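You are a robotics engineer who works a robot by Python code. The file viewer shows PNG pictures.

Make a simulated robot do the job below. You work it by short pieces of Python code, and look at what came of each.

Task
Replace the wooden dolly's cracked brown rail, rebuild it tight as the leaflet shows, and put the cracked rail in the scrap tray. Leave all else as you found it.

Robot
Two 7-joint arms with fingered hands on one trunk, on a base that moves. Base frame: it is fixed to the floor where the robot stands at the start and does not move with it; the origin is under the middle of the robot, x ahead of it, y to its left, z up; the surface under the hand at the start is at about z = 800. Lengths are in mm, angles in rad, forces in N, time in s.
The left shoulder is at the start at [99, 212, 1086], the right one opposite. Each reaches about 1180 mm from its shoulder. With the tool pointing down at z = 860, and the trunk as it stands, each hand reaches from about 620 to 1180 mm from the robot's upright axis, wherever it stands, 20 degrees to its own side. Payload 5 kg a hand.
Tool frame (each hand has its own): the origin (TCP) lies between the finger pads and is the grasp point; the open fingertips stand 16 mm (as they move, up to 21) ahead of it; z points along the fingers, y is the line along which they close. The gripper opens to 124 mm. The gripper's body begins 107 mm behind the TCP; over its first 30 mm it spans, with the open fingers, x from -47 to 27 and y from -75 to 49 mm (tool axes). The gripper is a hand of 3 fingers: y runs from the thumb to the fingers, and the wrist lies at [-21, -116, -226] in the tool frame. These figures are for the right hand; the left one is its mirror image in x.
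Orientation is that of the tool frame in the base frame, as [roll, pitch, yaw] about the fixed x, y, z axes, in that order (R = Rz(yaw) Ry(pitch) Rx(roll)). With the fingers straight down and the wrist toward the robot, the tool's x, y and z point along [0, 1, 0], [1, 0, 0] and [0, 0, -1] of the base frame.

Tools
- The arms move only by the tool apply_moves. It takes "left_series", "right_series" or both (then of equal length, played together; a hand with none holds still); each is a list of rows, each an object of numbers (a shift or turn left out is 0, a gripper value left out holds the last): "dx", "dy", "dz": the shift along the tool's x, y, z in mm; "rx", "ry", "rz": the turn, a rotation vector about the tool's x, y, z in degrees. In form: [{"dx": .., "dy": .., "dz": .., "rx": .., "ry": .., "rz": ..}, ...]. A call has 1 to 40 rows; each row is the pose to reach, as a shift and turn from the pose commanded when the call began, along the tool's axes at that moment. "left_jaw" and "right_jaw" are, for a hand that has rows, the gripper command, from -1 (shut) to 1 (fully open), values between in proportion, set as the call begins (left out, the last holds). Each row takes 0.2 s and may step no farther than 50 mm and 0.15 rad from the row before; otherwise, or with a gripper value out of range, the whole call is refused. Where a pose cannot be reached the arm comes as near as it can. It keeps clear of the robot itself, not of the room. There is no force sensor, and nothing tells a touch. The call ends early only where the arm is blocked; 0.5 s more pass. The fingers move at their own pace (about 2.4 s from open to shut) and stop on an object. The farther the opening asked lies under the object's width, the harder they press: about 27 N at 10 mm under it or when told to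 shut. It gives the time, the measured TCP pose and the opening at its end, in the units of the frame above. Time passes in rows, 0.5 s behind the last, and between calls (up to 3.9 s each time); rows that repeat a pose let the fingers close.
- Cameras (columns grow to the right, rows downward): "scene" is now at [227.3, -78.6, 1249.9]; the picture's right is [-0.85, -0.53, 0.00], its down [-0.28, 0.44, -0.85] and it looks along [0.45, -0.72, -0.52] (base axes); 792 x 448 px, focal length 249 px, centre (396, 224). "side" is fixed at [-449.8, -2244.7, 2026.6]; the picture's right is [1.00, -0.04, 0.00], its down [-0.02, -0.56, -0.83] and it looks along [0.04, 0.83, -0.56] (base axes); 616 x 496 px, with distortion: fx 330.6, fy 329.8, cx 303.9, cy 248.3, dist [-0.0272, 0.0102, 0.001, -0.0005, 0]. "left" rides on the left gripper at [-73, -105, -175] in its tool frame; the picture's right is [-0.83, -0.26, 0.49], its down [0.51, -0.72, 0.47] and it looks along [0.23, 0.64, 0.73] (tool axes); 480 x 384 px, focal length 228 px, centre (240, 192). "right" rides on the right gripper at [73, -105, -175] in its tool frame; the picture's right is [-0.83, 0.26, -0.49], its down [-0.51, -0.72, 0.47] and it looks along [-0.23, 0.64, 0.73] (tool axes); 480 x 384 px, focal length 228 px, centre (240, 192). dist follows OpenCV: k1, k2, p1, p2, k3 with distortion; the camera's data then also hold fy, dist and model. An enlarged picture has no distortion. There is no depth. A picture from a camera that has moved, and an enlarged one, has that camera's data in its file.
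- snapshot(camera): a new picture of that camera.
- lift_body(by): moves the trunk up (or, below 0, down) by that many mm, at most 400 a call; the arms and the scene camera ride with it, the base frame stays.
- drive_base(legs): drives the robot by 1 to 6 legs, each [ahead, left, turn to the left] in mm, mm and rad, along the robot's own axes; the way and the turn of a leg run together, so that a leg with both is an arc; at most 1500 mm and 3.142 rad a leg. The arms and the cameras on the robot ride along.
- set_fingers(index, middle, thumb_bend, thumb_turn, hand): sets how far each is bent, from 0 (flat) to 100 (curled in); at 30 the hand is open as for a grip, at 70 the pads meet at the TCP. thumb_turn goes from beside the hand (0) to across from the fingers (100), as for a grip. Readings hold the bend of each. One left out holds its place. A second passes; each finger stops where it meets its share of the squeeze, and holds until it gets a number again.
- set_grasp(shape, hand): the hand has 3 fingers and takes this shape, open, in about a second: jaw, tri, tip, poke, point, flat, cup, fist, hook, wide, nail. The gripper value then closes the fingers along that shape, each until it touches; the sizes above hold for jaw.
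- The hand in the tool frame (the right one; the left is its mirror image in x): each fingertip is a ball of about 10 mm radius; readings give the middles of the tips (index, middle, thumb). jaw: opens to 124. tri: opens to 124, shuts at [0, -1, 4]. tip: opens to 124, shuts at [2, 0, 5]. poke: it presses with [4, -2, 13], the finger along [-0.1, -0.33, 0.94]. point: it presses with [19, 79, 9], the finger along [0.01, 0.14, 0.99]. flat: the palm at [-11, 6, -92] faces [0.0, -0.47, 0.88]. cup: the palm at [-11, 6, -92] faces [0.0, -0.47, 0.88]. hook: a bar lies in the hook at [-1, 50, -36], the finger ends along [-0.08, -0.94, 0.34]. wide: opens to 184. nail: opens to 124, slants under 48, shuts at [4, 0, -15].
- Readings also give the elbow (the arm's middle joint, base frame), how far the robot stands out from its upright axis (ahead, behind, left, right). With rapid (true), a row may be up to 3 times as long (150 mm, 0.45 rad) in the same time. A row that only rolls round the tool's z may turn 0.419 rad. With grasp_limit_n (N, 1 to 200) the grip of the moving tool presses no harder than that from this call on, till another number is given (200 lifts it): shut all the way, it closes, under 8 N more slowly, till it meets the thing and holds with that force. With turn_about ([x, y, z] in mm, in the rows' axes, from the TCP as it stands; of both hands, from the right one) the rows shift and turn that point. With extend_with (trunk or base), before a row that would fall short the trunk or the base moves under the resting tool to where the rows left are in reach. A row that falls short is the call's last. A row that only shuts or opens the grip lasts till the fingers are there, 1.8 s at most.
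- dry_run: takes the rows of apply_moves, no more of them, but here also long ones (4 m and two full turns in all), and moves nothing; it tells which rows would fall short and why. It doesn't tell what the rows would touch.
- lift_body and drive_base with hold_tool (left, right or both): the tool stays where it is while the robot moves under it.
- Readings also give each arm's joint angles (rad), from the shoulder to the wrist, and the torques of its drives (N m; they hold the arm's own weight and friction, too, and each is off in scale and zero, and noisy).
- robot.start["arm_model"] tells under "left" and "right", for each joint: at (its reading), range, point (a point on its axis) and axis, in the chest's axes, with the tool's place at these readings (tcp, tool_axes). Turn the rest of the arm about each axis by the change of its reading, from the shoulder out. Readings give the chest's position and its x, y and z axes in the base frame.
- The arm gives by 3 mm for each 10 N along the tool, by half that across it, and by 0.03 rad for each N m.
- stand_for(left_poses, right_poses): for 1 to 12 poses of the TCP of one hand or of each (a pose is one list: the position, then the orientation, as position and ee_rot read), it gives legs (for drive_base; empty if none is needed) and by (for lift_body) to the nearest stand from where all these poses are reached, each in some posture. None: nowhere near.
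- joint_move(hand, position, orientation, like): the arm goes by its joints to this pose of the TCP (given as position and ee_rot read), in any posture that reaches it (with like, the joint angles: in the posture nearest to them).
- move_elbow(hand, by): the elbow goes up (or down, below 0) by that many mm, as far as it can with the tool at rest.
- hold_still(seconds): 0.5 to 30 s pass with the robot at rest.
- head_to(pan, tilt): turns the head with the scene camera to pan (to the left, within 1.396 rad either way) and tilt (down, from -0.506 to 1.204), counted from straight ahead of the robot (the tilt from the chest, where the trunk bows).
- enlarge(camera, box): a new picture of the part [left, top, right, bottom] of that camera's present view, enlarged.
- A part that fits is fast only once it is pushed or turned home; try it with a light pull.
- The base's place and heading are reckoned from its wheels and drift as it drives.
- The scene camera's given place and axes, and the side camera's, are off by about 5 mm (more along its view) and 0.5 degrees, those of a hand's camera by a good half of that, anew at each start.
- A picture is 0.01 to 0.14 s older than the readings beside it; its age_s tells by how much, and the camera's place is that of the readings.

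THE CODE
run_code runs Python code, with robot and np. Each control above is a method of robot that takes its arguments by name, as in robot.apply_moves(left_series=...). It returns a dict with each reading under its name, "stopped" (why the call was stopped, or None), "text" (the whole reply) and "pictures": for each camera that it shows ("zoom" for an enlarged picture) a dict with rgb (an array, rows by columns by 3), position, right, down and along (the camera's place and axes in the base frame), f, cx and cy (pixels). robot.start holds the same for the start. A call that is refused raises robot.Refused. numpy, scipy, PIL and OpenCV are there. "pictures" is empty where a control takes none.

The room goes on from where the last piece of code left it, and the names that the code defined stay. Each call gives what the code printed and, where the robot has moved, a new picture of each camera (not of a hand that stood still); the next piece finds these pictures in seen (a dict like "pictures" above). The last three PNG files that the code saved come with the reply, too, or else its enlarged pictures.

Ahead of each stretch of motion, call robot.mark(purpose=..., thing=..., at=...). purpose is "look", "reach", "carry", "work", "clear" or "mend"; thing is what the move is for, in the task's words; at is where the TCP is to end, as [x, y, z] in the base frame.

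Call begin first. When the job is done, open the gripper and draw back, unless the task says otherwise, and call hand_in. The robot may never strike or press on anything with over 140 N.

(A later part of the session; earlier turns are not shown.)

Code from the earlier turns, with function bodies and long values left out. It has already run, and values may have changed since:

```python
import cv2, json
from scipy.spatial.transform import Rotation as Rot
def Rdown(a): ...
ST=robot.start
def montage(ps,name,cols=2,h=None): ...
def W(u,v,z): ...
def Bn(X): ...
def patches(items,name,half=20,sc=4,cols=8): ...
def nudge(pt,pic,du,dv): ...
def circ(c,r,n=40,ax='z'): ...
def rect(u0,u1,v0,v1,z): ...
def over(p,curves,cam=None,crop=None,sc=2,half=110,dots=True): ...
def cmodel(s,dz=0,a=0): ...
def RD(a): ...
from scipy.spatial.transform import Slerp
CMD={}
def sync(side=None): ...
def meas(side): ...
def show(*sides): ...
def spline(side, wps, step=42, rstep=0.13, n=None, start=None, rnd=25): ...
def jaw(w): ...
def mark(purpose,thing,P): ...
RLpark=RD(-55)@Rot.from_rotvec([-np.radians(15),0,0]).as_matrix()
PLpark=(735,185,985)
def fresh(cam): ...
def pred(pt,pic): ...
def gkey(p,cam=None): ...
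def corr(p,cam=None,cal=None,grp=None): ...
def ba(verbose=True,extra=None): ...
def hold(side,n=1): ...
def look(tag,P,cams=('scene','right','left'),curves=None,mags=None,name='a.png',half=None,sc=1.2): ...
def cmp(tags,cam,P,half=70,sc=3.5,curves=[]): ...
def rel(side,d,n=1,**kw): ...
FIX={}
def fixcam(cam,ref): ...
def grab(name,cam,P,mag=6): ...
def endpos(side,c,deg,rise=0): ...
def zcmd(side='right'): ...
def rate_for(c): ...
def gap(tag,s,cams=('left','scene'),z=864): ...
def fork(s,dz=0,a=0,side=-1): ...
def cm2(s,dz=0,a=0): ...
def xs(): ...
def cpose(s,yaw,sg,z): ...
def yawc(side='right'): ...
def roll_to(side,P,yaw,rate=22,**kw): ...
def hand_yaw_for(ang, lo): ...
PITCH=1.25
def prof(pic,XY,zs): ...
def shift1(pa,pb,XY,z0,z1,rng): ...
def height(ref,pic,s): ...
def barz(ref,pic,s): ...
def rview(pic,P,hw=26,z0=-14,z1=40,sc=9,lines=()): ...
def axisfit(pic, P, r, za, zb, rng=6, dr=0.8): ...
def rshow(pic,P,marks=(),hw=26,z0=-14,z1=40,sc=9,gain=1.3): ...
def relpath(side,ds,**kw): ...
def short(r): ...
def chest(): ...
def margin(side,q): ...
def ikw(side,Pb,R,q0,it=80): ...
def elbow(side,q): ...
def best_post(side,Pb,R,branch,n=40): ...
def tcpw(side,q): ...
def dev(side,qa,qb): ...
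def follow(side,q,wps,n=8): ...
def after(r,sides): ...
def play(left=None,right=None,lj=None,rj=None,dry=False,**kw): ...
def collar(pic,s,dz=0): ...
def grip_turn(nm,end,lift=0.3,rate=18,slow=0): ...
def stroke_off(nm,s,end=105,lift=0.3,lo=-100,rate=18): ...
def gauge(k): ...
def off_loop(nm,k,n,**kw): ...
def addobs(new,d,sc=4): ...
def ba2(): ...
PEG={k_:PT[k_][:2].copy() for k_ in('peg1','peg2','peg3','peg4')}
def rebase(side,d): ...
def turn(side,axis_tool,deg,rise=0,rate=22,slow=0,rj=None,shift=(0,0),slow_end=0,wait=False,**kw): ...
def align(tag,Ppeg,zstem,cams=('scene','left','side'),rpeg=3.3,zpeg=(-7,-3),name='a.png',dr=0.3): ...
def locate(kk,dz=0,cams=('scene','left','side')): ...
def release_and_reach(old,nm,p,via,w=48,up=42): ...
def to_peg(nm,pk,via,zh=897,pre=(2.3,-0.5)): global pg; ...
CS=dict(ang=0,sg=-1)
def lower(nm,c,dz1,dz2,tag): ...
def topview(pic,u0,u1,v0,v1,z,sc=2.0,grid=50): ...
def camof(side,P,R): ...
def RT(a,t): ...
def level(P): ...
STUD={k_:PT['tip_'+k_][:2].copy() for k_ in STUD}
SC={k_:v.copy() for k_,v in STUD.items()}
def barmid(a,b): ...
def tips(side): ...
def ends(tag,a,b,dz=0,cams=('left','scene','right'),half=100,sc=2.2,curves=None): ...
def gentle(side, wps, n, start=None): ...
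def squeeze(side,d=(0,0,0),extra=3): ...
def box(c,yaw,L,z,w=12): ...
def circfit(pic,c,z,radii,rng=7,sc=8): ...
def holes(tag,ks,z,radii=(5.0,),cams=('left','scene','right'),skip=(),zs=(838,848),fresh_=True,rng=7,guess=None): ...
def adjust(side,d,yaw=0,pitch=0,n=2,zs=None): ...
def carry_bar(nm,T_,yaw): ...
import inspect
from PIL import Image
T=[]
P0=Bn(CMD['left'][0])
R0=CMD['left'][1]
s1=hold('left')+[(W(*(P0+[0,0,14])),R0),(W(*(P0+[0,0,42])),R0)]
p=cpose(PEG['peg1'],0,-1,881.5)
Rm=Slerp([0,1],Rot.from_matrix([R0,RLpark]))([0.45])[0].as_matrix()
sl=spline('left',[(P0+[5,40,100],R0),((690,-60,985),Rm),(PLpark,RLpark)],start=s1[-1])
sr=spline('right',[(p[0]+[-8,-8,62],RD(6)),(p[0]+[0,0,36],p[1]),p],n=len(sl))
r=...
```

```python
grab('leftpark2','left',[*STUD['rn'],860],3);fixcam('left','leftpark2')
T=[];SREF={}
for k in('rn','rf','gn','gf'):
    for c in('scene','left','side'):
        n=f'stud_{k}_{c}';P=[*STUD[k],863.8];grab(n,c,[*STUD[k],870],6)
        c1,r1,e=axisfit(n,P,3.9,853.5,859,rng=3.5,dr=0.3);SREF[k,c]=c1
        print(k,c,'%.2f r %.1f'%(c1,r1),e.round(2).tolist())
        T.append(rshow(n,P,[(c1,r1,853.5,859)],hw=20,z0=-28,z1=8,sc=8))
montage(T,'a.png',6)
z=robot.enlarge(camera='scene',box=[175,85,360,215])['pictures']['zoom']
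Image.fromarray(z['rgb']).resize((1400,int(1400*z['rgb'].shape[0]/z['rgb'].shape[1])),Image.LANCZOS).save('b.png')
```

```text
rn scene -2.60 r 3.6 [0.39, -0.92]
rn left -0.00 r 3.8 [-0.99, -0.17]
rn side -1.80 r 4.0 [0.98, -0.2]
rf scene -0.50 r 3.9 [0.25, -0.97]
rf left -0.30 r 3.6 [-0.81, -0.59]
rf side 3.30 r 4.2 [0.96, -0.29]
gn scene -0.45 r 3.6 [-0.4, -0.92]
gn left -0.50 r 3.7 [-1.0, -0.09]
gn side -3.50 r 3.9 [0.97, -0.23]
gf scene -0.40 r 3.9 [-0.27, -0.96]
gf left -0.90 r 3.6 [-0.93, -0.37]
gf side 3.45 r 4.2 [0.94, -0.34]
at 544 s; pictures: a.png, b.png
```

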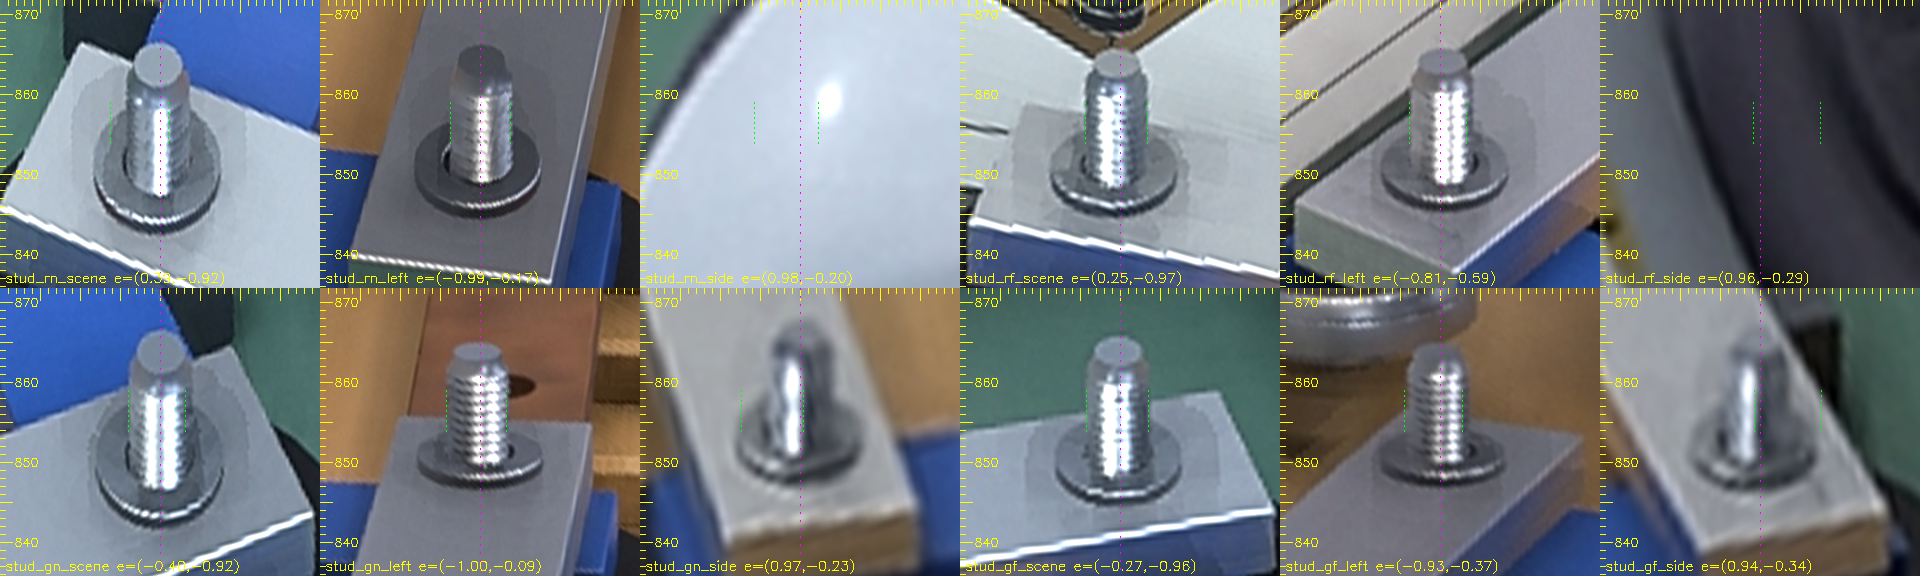

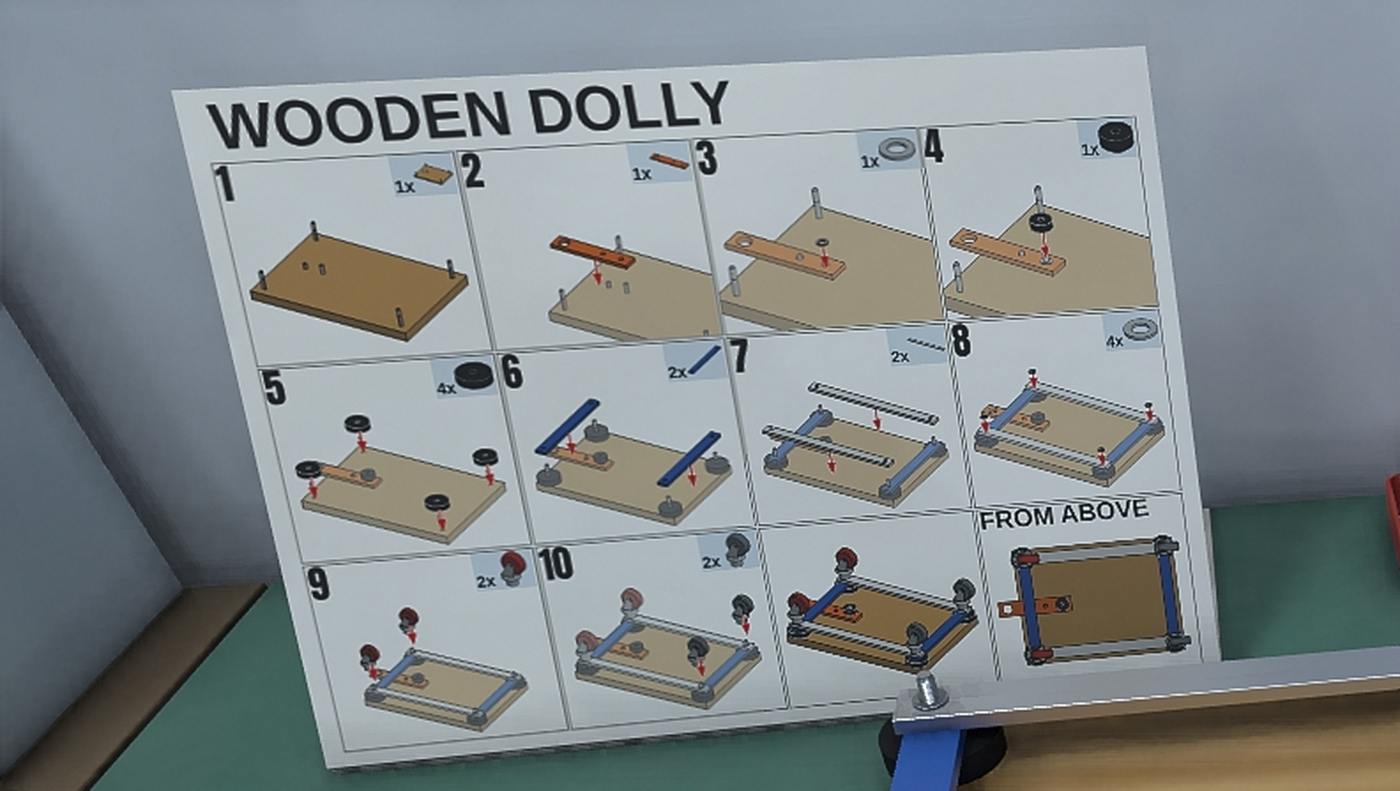

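```python
SREF={('rn','scene'):-0.25,('rn','left'):0.1,('rf','scene'):-0.5,('rf','left'):0.25,('gn','scene'):0.05,('gn','left'):-0.4,('gf','scene'):-0.3,('gf','left'):-0.25}
mark('reach','red caster',Bn(CMD['right'][0])+[0,-1.5,0])
r=squeeze('right',(0,-1.5,0),extra=3)
def stemfit(tag,s,zstem,cams=('scene','left'),ref=None,name='a.png',z0=-22,z1=36,zp=863.8):
    T=[];A=[];b=[];P=np.array([s[0],s[1],zp],float)
    for c in cams:
        n=tag+'_'+c;grab(n,c,P+[0,0,12],6)
        c2,r2,e=axisfit(n,P,12.3,zstem+1,zstem+7,dr=.2);c3,r3,_=axisfit(n,P,19.8,zstem+19,zstem+23,dr=.3);c1=SREF.get((ref,c),0.)
        print(c,'stud %.2f stem %.2f (r %.1f) collar %.2f diff %.2f'%(c1,c2,r2,c3,c2-c1),e.round(2).tolist())
        T.append(rshow(n,P,[(c1,3.9,zp-10,zp-4),(c2,r2,zstem+1,zstem+7),(c3,r3,zstem+19,zstem+23)],z0=z0,z1=z1))
        w={'side':0.6}.get(c,1);A.append(e*w);b.append((c2-c1)*w)
    d=np.linalg.lstsq(np.array(A),np.array(b),rcond=None)[0];print('stem minus stud (u,v):',np.round(d,2).tolist())
    montage(T,name,len(T));return d
look('pk1',[*PEG['peg1'],855],cams=('scene','left','right'),curves=cm2(PEG['peg1'],-44.6,0),mags={'right':3})
```

```text
right t=546.4 P=[ 833.7 -571.3  880.8] yaw=0.3 err=[-0.4  0.9 -0.7] rerr(mrad)=[-1.   4.6  5.2] w=15.9 stop=None
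[[7.6, 15.2, 4.8], [-14.9, 18.1, 4.3], [1.0, -19.1, 3.3]]
at 546 s; pictures: scene, right, side, a.png
```

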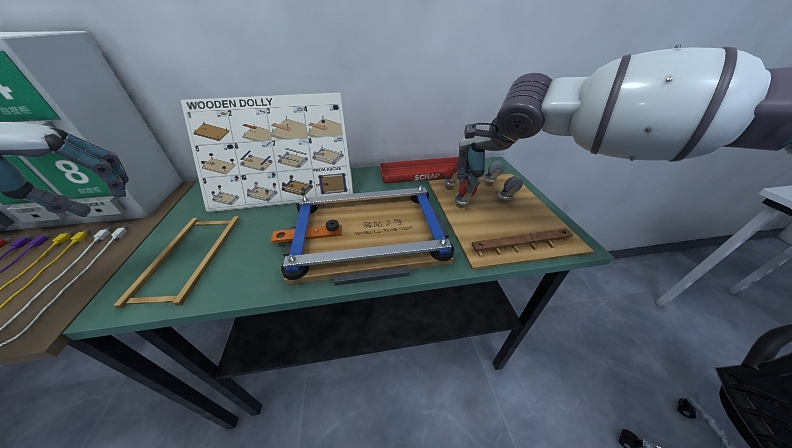

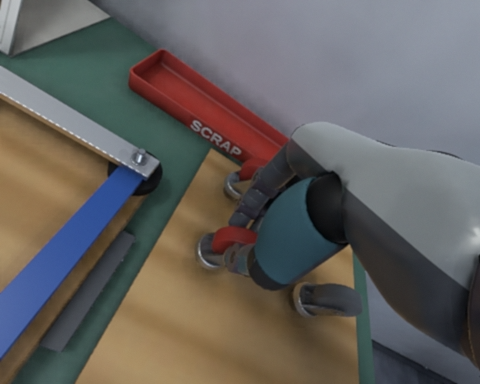

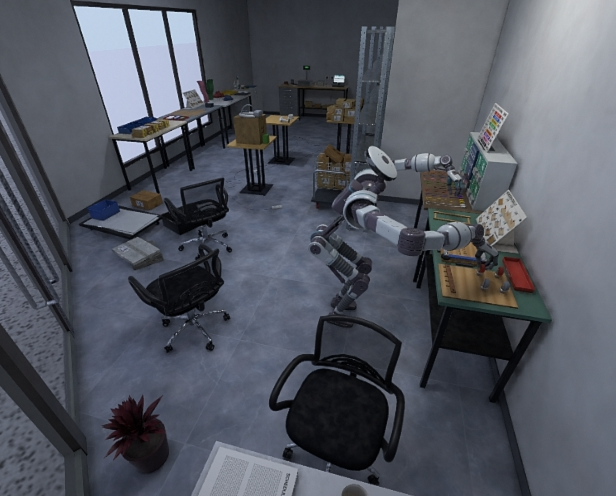

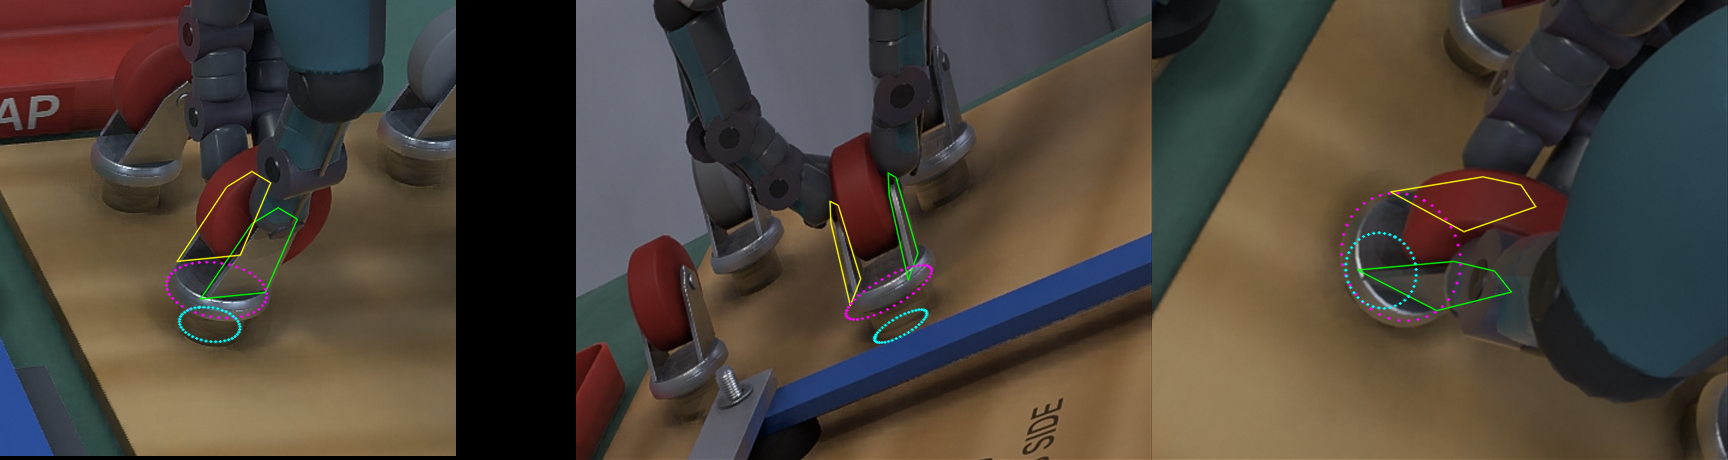

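```python
def to_stud(nm,k,yaw,via,zh=941.5,pre=(0,0),dry=False):
    P0=Bn(CMD['right'][0]);R0=CMD['right'][1];ph=cpose(SC[k]+pre,yaw,CS['sg'],zh)
    ser=[(W(*(P0+[0,0,d])),R0) for d in(3,8,16,28)]
    ser+=spline('right',via+[(ph[0]+[0,0,16],ph[1]),ph],start=ser[-1])
    if dry: return play(right=ser,dry=True)
    mark('carry',nm,ph[0]);r=play(right=ser);show('right');print(r['right_joint angles'],r['right_elbow'],r['right_fingertips']);return r
CS['sg']=-1
via=[((822,-545,962),RD(12)),((760,-380,985),RD(55)),((672,-160,975),RD(106))]
d=to_stud('red caster','rn',115,via,dry=True)
if not short(d):
    r=to_stud('red caster','rn',115,via)
    zs=meas('right')[0][2]-73.3
    d=stemfit('rnA',SC['rn'],zs,ref='rn')
```

```text
22 rows: every row is in reach
right fingertips at the last pose, as now bent (base frame): [[588.0, -298.0, 936.0], [610.0, -291.0, 937.0], [601.0, -330.0, 938.0]]
right t=551.3 P=[ 663.5 -128.1  941.9] yaw=114.7 err=[ 2.2 -0.9  0.4] rerr(mrad)=[ 1.  -0.7 -4.7] w=14.0 stop=None
[2.323, 0.389, -1.56, 1.662, 2.147, -1.148, -0.824] [359.6, -768.5, 1143.1] [[6.8, 15.1, 5.2], [-15.9, 17.1, 4.3], [1.0, -19.1, 3.3]]
scene stud -0.25 stem 4.45 (r 12.4) collar 4.60 diff 4.70 [0.39, -0.92]
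left stud 0.10 stem -1.40 (r 12.2) collar -0.80 diff -1.50 [-0.99, -0.17]
stem minus stud (u,v): [2.22, -4.16]
at 551 s; pictures: scene, right, side, a.png
```

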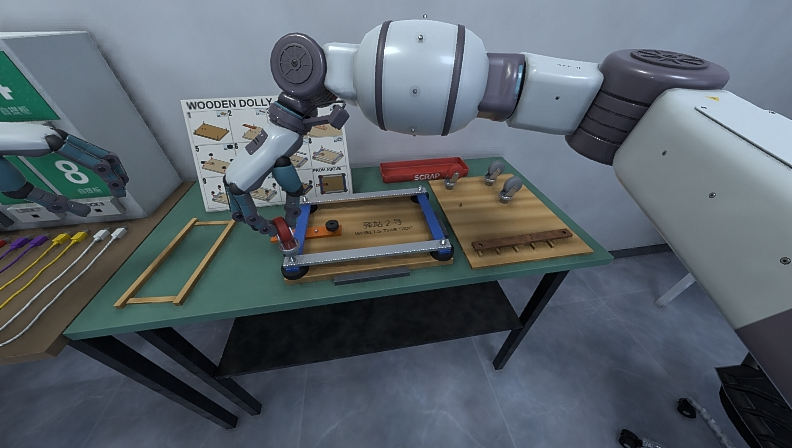

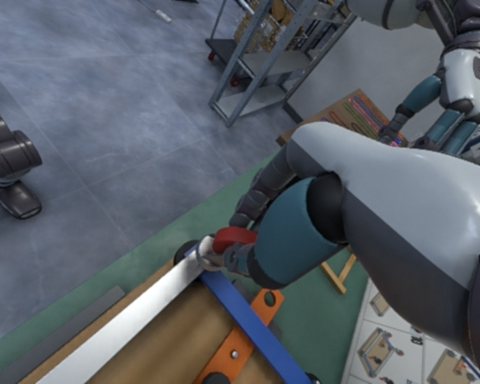

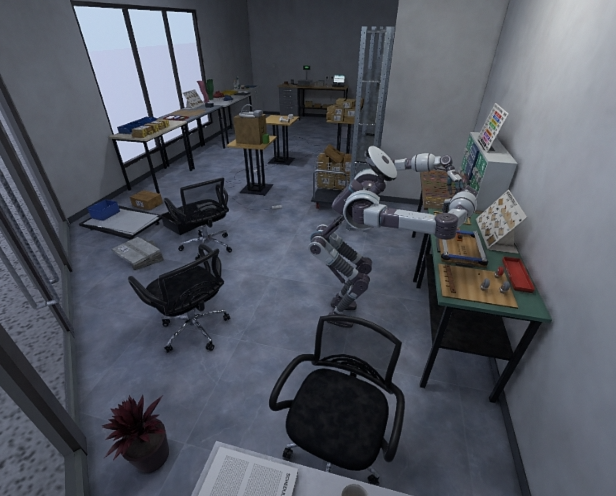

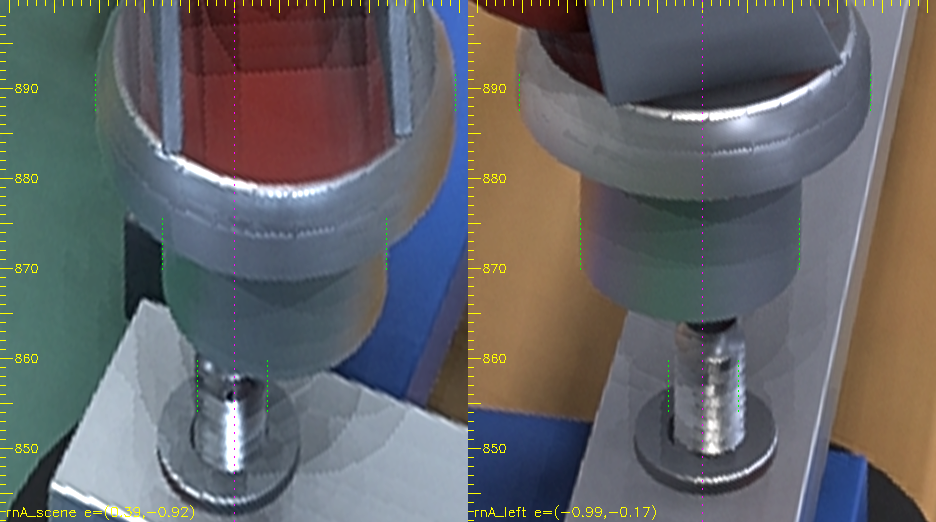

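```python
def studshift(k,c,n):
    P=[*STUD[k],863.8];out=[]
    a_,A,z,e=rview(f'stud_{k}_{c}',P,hw=10,z0=-21,z1=-11,sc=10);b_,_,_,_=rview(n,P,hw=14,z0=-24,z1=-8,sc=10)
    f=lambda im:(lambda g:cv2.GaussianBlur(g,(0,0),2)-cv2.GaussianBlur(g,(0,0),10))(np.log(im.astype(np.float32).mean(2)+12))
    m=cv2.matchTemplate(f(b_),f(a_),cv2.TM_CCOEFF_NORMED);i,j=np.unravel_index(m.argmax(),m.shape)
    return (j-40)/10,-(i-30)/10,float(m.max())
def stemfit(tag,k,zstem,cams=('scene','left'),name='a.png',z0=-22,z1=36,zp=863.8):
    T=[];A=[];b=[];b3=[];P=np.array([*STUD[k],zp],float)
    for c in cams:
        n=tag+'_'+c;grab(n,c,P+[0,0,12],6)
        c2,r2,e=axisfit(n,P,12.3,zstem+1,zstem+7,dr=.2);c3,r3,_=axisfit(n,P,19.8,zstem+19,zstem+23,dr=.3)
        sx,sz,q=studshift(k,c,n);c1=SREF.get((k,c),0.)+sx
        print(c,'stud %.2f (dz %.1f q %.2f) stem %.2f (r %.1f) collar %.2f diff %.2f'%(c1,sz,q,c2,r2,c3,c2-c1),e.round(2).tolist())
        T.append(rshow(n,P,[(c1,3.9,zp-10,zp-4),(c2,r2,zstem+1,zstem+7),(c3,r3,zstem+19,zstem+23)],z0=z0,z1=z1))
        w={'side':0.6}.get(c,1);A.append(e*w);b.append((c2-c1)*w);b3.append((c3-c1)*w)
    d=np.linalg.lstsq(np.array(A),np.array(b),rcond=None)[0];d3=np.linalg.lstsq(np.array(A),np.array(b3),rcond=None)[0]
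    print('stem minus stud (u,v):',np.round(d,2).tolist(),'collar:',np.round(d3,2).tolist())
    montage(T,name,len(T));return d
d=stemfit('rnA','rn',zs)
c=-d*0.9
mark('carry','red caster',Bn(CMD['right'][0])+[c[0],c[1],-2.5])
r=relpath('right',[(c[0],c[1],-1),(c[0],c[1],-2.5)]);show('right')
zs=meas('right')[0][2]-73.3;print(zs)
d=stemfit('rnB','rn',zs)
```

```text
scene stud -0.45 (dz 0.0 q 0.95) stem 4.45 (r 12.4) collar 4.60 diff 4.90 [0.39, -0.92]
left stud 0.80 (dz 0.4 q 0.96) stem -1.40 (r 12.2) collar -0.80 diff -2.20 [-0.99, -0.17]
stem minus stud (u,v): [2.92, -4.09] collar: [2.38, -4.48]
right t=551.9 P=[ 660.  -124.5  940.3] yaw=115.2 err=[ 1.2 -0.9  1.3] rerr(mrad)=[-0.5 -0.3  4.3] w=14.0 stop=None
867.0
scene stud -0.25 (dz -0.1 q 0.78) stem 5.60 (r 12.1) collar 0.20 diff 5.85 [0.39, -0.92]
left stud 0.60 (dz 0.7 q 0.82) stem 1.30 (r 12.2) collar 1.60 diff 0.70 [-0.99, -0.17]
stem minus stud (u,v): [0.33, -6.2] collar: [-0.87, -0.85]
at 552 s; pictures: scene, right, side, a.png
```

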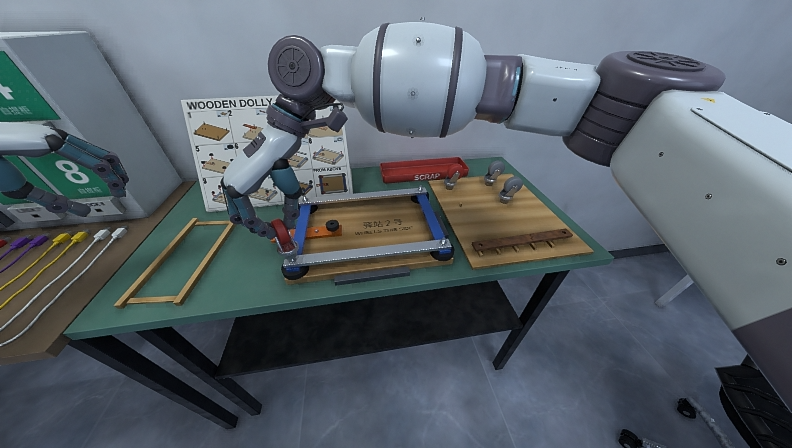

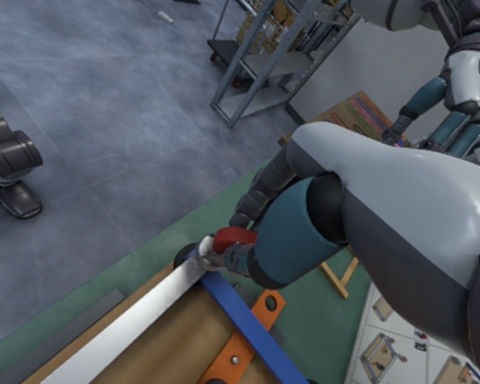

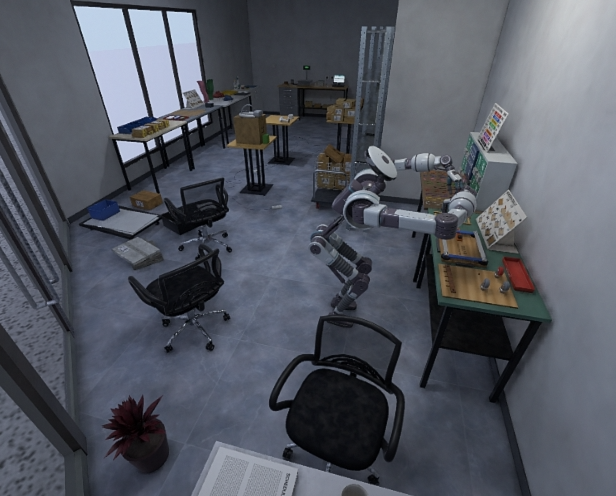

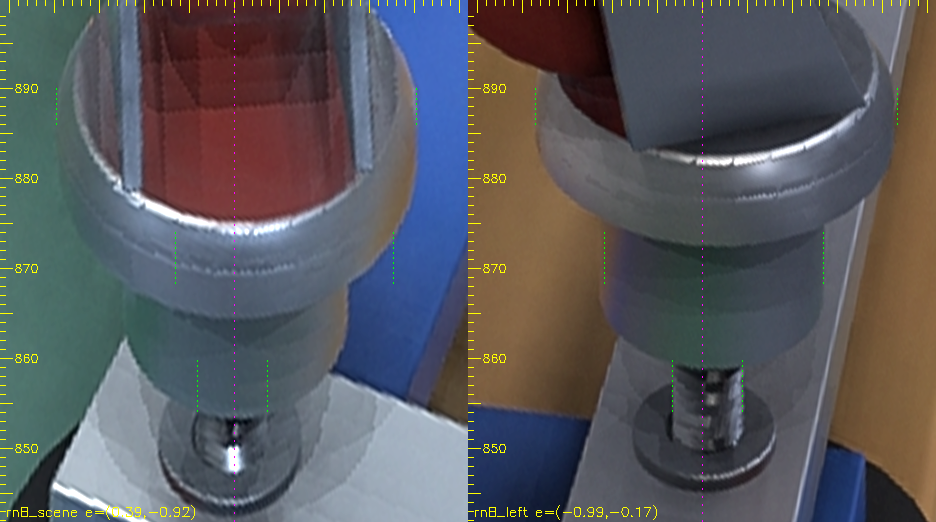

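```python
def seat(nm,k,c,dz1,dz2,tag):
    e0=meas('right')[0][2]-zcmd()
    mark('carry',nm,Bn(CMD['right'][0])+[c[0],c[1],-dz1-dz2])
    r=relpath('right',[(c[0],c[1],-z) for z in((1.5,4.0,dz1) if dz1>5 else (0.3,dz1))]);show('right')
    e=meas('right')[0][2]-zcmd()
    if e<max(1.8,e0+1.0):
        r=relpath('right',[(0,0,-dz2*0.6),(0,0,-dz2)]);show('right')
    print(r['right_fingertips'],r['right_joint torques'] if 'right_joint torques' in r else '')
    zs=meas('right')[0][2]-73.3;print('stem bottom by arm',zs)
    stemfit(tag,k,zs-2.0);print('gauge',gauge(k))
print([k for k in ST.keys() if k.startswith('right')])
seat('red caster','rn',(0.5,0.6),6.0,6.0,'rnC')
```

```text
['right_position', 'right_ee_rot', 'right_gripper_width', 'right_shape', 'right_bend', 'right_fingertips', 'right_joint angles', 'right_joint torques', 'right_elbow', "right joints allow a turn about the tool's z of"]
right t=552.8 P=[ 659.2 -124.1  936.3] yaw=115.1 err=[-0.  -1.1  3.3] rerr(mrad)=[ 0.3 -2.1  2.3] w=14.5 stop=None
[[10.3, 13.9, 5.5], [-15.4, 16.6, 3.5], [1.0, -19.1, 3.3]] [42.97, -1.02, 17.56, -1.73, 0.94, 0.48, -0.16]
stem bottom by arm 863.0
scene stud -0.35 (dz 0.0 q 0.71) stem -0.40 (r 12.4) collar -0.20 diff -0.05 [0.39, -0.92]
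left stud 0.20 (dz 0.2 q 0.81) stem 2.30 (r 12.4) collar 2.40 diff 2.10 [-0.99, -0.17]
stem minus stud (u,v): [-2.0, -0.78] collar: [-2.06, -1.02]
gauge (9.9, np.float64(0.86))
at 553 s; pictures: scene, side, a.png
```

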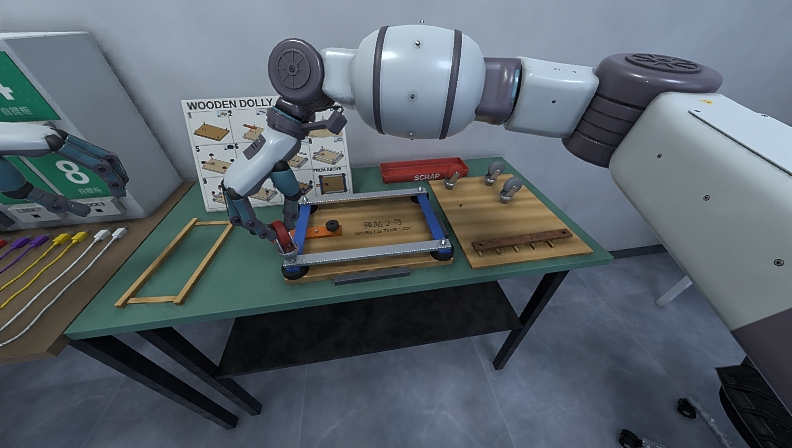

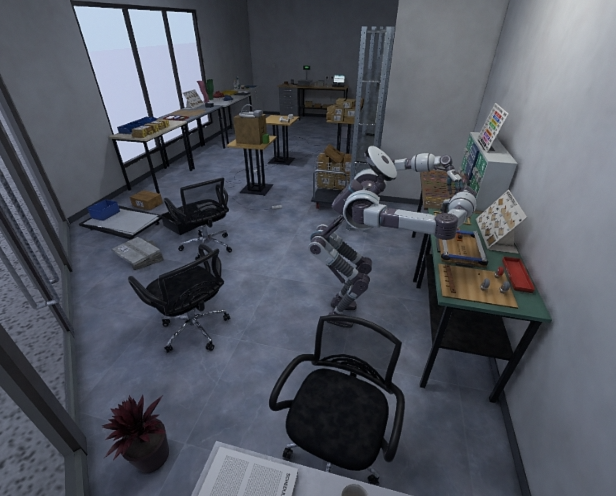

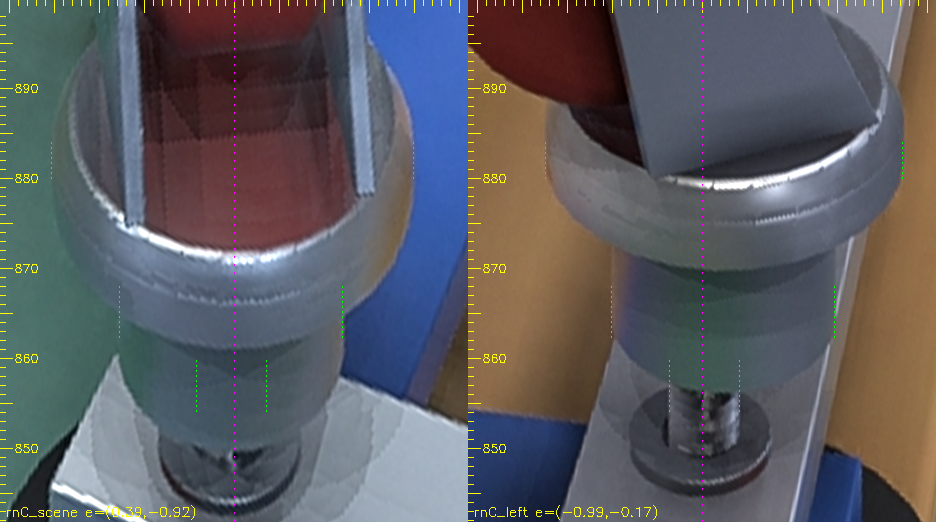

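```python
mark('carry','red caster',Bn(CMD['right'][0])+[2.3,0.9,-1])
r=relpath('right',[(1.0,0.4,1.8),(2.4,0.9,1.2),(2.4,0.9,-1.0)]);show('right')
print(r['right_fingertips'])
zs=meas('right')[0][2]-73.3;print('stem bottom by arm',zs)
d=stemfit('rnD','rn',zs-1)
```

```text
right t=553.8 P=[ 661.6 -122.   938.3] yaw=115.1 err=[-0.   0.1  6.3] rerr(mrad)=[-0.5 -0.3  2.3] w=14.6 stop=None
[[10.3, 13.9, 5.5], [-15.4, 16.6, 3.5], [1.0, -19.1, 3.3]]
stem bottom by arm 865.0
scene stud -0.35 (dz 0.0 q 0.74) stem 0.10 (r 12.1) collar -0.50 diff 0.45 [0.39, -0.92]
left stud 0.10 (dz 0.1 q 0.81) stem 1.95 (r 12.4) collar 1.60 diff 1.85 [-0.99, -0.17]
stem minus stud (u,v): [-1.68, -1.19] collar: [-1.45, -0.44]
at 554 s; pictures: scene, side, a.png
```

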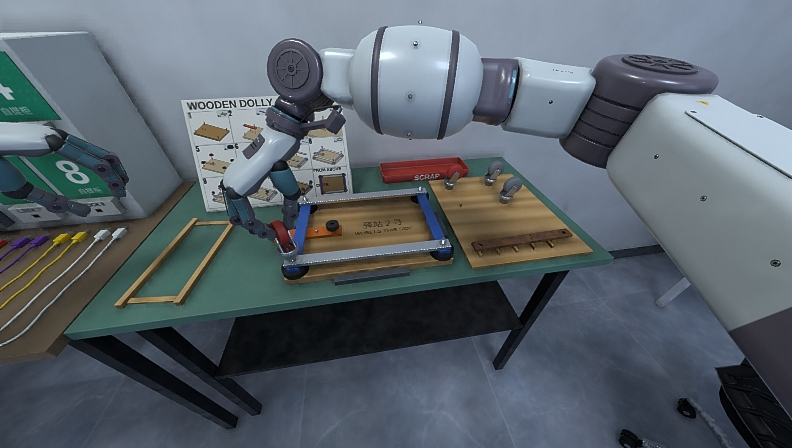

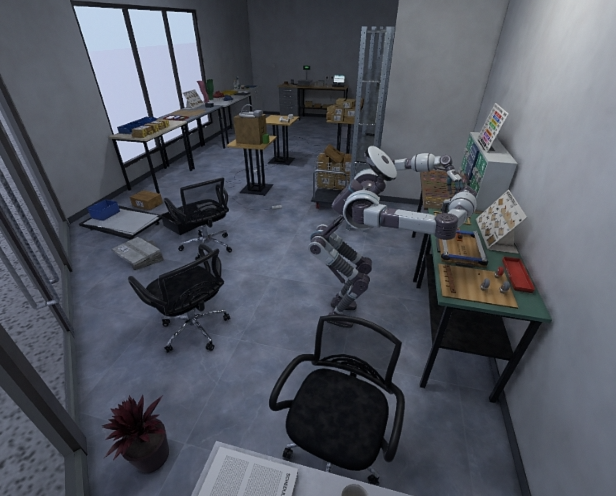

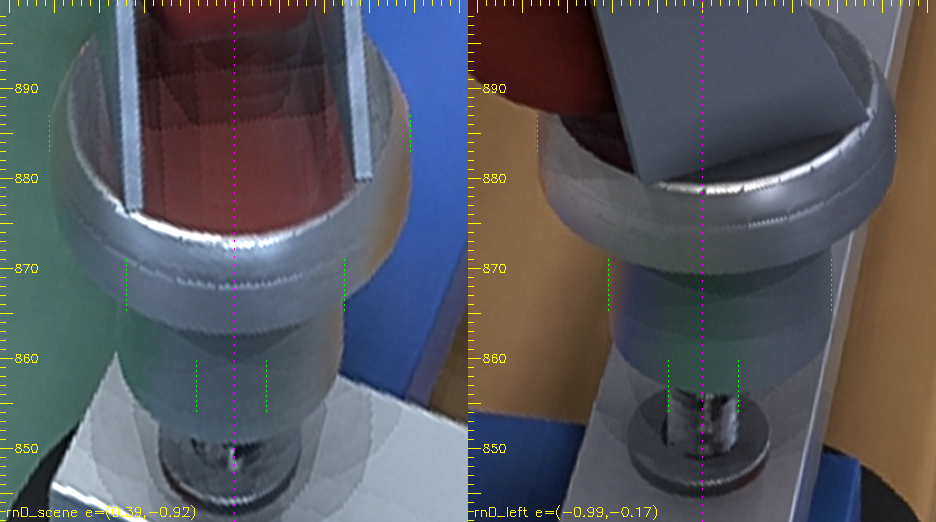

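```python
mark('mend','red caster',Bn(CMD['right'][0])+[0,0,6.5])
r=relpath('right',[(0,0,4),(0,0,6.5)]);show('right')
print(r['right_fingertips'])
zs=meas('right')[0][2]-73.3;print('stem bottom by arm',zs)
d=stemfit('rnE','rn',zs-1);print(gauge('rn'))
```

```text
right t=554.5 P=[ 661.3 -122.6  938.8] yaw=115.2 err=[-0.4 -0.5  0.3] rerr(mrad)=[-0.5 -0.3  4.3] w=15.0 stop=None
[[7.8, 14.1, 5.0], [-15.4, 16.6, 3.5], [1.0, -19.1, 3.3]]
stem bottom by arm 865.5
scene stud -0.35 (dz 0.0 q 0.84) stem -1.60 (r 12.4) collar -1.50 diff -1.25 [0.39, -0.92]
left stud 0.50 (dz 0.4 q 0.77) stem 1.00 (r 12.2) collar 1.00 diff 0.50 [-0.99, -0.17]
stem minus stud (u,v): [-0.69, 1.07] collar: [-0.67, 0.97]
(13.4, np.float64(0.77))
at 555 s; pictures: scene, side, a.png
```

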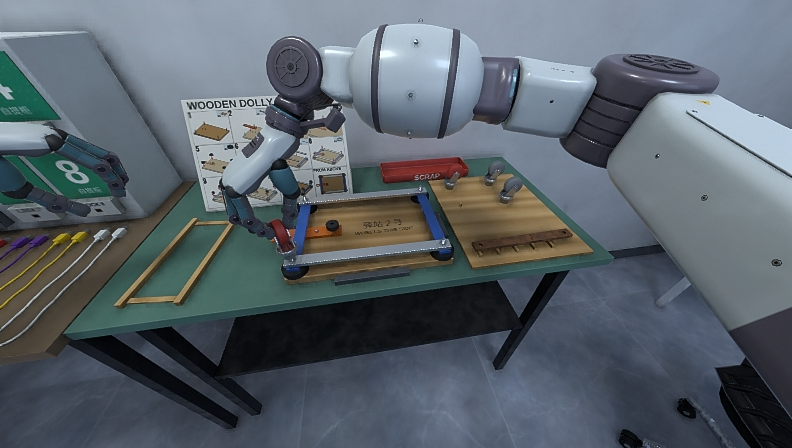

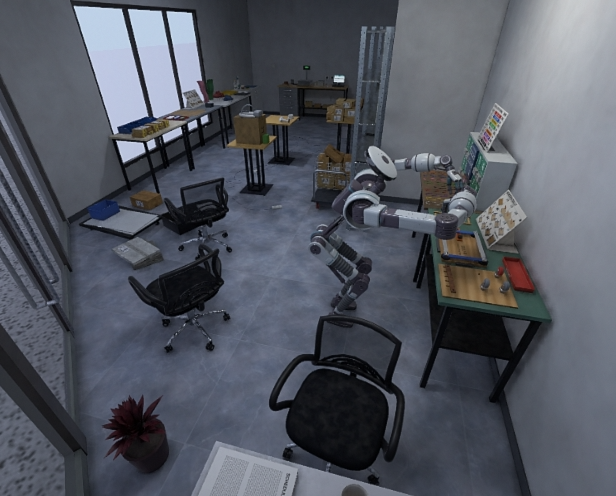

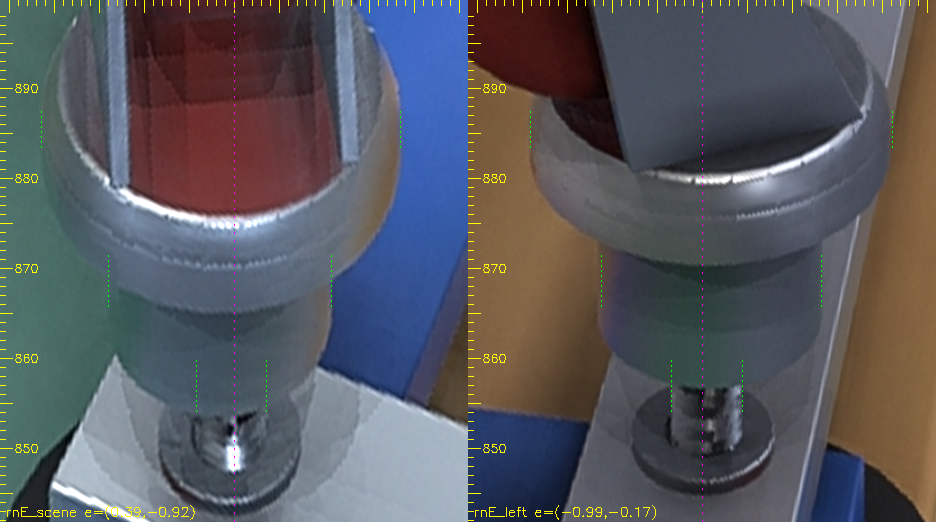

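```python
mark('carry','red caster',Bn(CMD['right'][0])+[0.7,-0.9,-10])
r=relpath('right',[(0.7,-0.9,0),(0.7,-0.9,-2),(0.7,-0.9,-4.5)]);show('right')
if meas('right')[0][2]-zcmd()<1.8:
    r=relpath('right',[(0,0,-3),(0,0,-5.5)]);show('right')
print(r['right_fingertips'],r['right_joint torques'])
zs=meas('right')[0][2]-73.3;print('stem bottom by arm',zs)
d=stemfit('rnF','rn',zs-1);print(gauge('rn'))
```

```text
right t=555.6 P=[ 664.1 -121.6  933.4] yaw=115.2 err=[ 1.7  1.4 -0.6] rerr(mrad)=[-1.4  1.6  4.3] w=15.0 stop=None
right t=556.2 P=[ 662.1 -122.5  929.4] yaw=115.1 err=[-0.3  0.5  0.9] rerr(mrad)=[-1.4  1.6  2.3] w=15.1 stop=None
[[9.0, 14.7, 4.3], [-15.4, 16.6, 3.5], [0.8, -19.1, 3.3]] [46.67, 0.34, 22.27, -3.52, 1.01, 0.97, -0.04]
stem bottom by arm 856.1
scene stud -0.55 (dz 0.4 q 0.51) stem -0.40 (r 12.4) collar -0.40 diff 0.15 [0.39, -0.92]
left stud 0.30 (dz 2.2 q 0.41) stem -0.30 (r 12.4) collar -0.10 diff -0.60 [-0.99, -0.17]
stem minus stud (u,v): [0.59, 0.09] collar: [0.4, 0.01]
(4.9, np.float64(0.83))
at 556 s; pictures: scene, right, side, a.png
```

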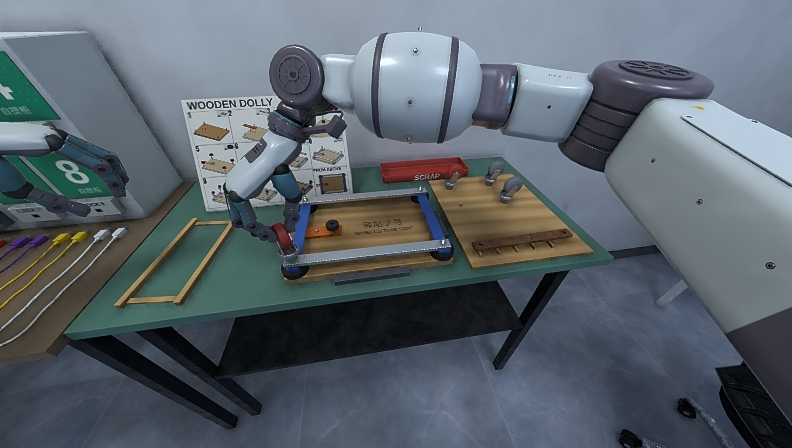

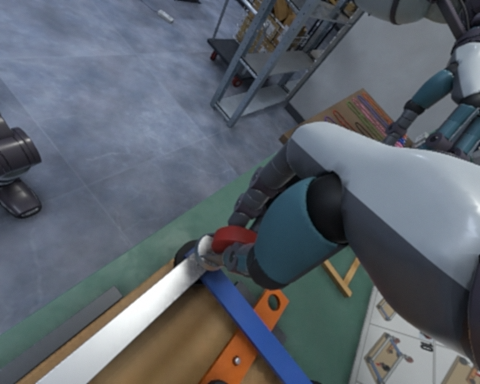

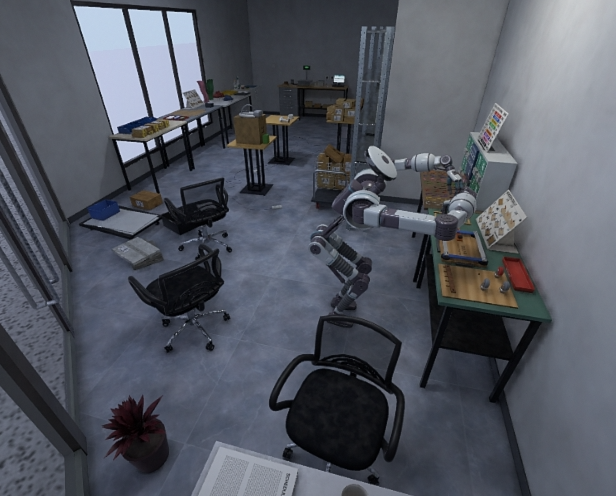

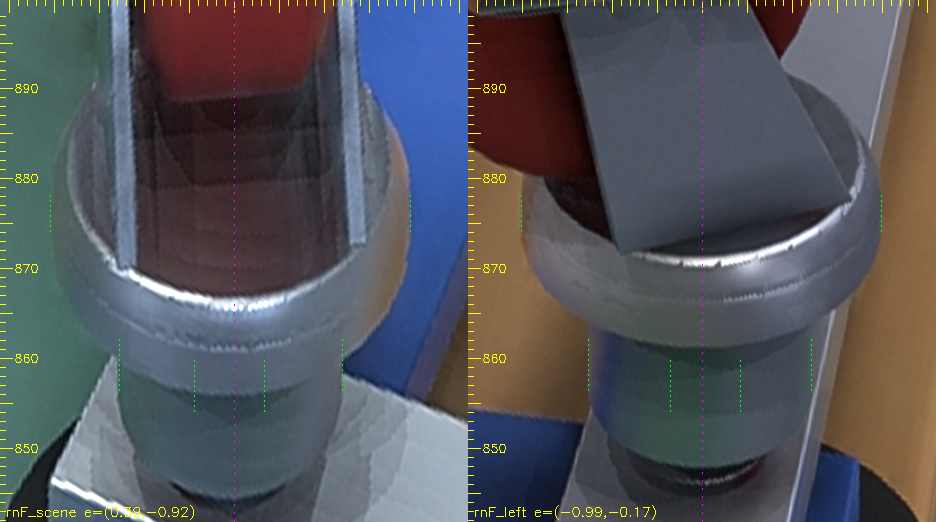

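```python
def intool(k):
    P,R=CMD['right'];return (R.T@(W(*SC[k],P[2])-P))[:2]
print(intool('rn'))
grab('rnF_right','right',[*SC['rn'],885],4)
montage([over('rnF_right',cm2(SC['rn'],4.9-0.8,115),sc=1.6),over('rnF_scene',cm2(SC['rn'],4.9-0.8,115),sc=1.6)],'a.png',2)
print(ST["right joints allow a turn about the tool's z of"])
```

```text
[ 9.5 -3.5]
[4.014, -2.269]
at 556 s; pictures: none, as the robot has not moved
```

View /a.png

```text
The path /a.png does not exist. Please provide a valid path.
```

```python
montage([over('rnF_right',cm2(SC['rn'],4.9-0.8,115),sc=1.6),over('rnF_scene',cm2(SC['rn'],4.9-0.8,115),sc=1.6)],'b.png',2)
```

```text
at 556 s; pictures: none, as the robot has not moved
```

```python
import os,time
print(os.getcwd(),[(f,os.path.getsize(f),round(time.time()-os.path.getmtime(f))) for f in os.listdir('.') if f.endswith('.png')][:20])
a=over('rnF_right',cm2(SC['rn'],4.9-0.8,115),sc=1.6);print(a.shape,a.dtype)
Image.fromarray(a.astype(np.uint8)).save('c.png')
```

```text
/workdir/runs/start0 [('a.png', 1223489, 23), ('c.png', 365453, 5306), ('scene.png', 1245735, 407), ('side.png', 1116094, 404), ('b.png', 1223489, 12)]
(614, 768, 3) uint8
at 556 s; pictures: c.png
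```

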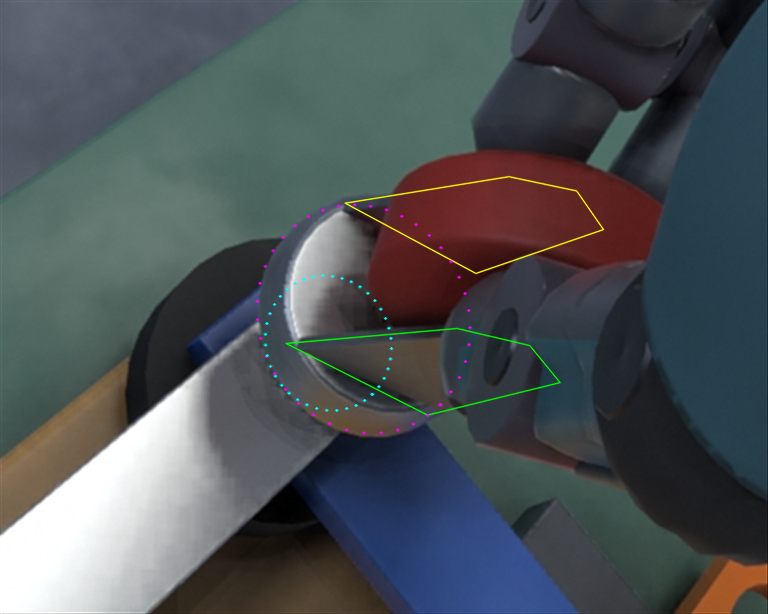

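```python
def first_turn(nm,k,end,press=0.6):
    c=intool(k)*0.96;deg=end-yawc();rise=PITCH*deg/360-press
    mark('work',nm,endpos('right',c,deg,rise))
    r=turn('right',c,deg,rise=rise,rate=max(8.4,min(18,np.degrees(1.9/np.linalg.norm(c)))),slow=1);CS['ang']+=deg
    show('right');print(r['right_fingertips'],r['right_joint torques'],r['right_joint angles']);print('ang',CS['ang'],'gauge',gauge(k));return r
CS['ang']=1440+115.;CS['sg']=-1
r=first_turn('red caster','rn',-65)
def chk(tag,k,h,ang,cams=('scene','left')):
    T=[]
    for c in cams:
        n=tag+'_'+c;grab(n,c,[*SC[k],890],6 if c=='scene' else 4)
        T.append(over(n,cm2(SC[k],h-0.8,ang),crop=[*SC[k],890],half=170,sc=1.6))
    montage(T,'a.png',len(T))
chk('t','rn',4.5,-65)
```

```text
right t=560.1 P=[ 649.8 -134.   929.3] yaw=-64.8 err=[1.2 2.7 2. ] rerr(mrad)=[ 8.4 -7.1  3.7] w=15.5 stop=None
[[9.4, 12.2, 3.9], [-14.8, 15.9, 3.6], [0.1, -19.7, 3.1]] [38.94, 8.66, 12.89, -7.22, 0.08, -2.72, -0.1] [2.628, 0.033, -1.848, 1.751, 1.7, -1.843, 2.724]
ang 1375.0 gauge (4.2, np.float64(0.57))
at 560 s; pictures: scene, right, side, a.png
```

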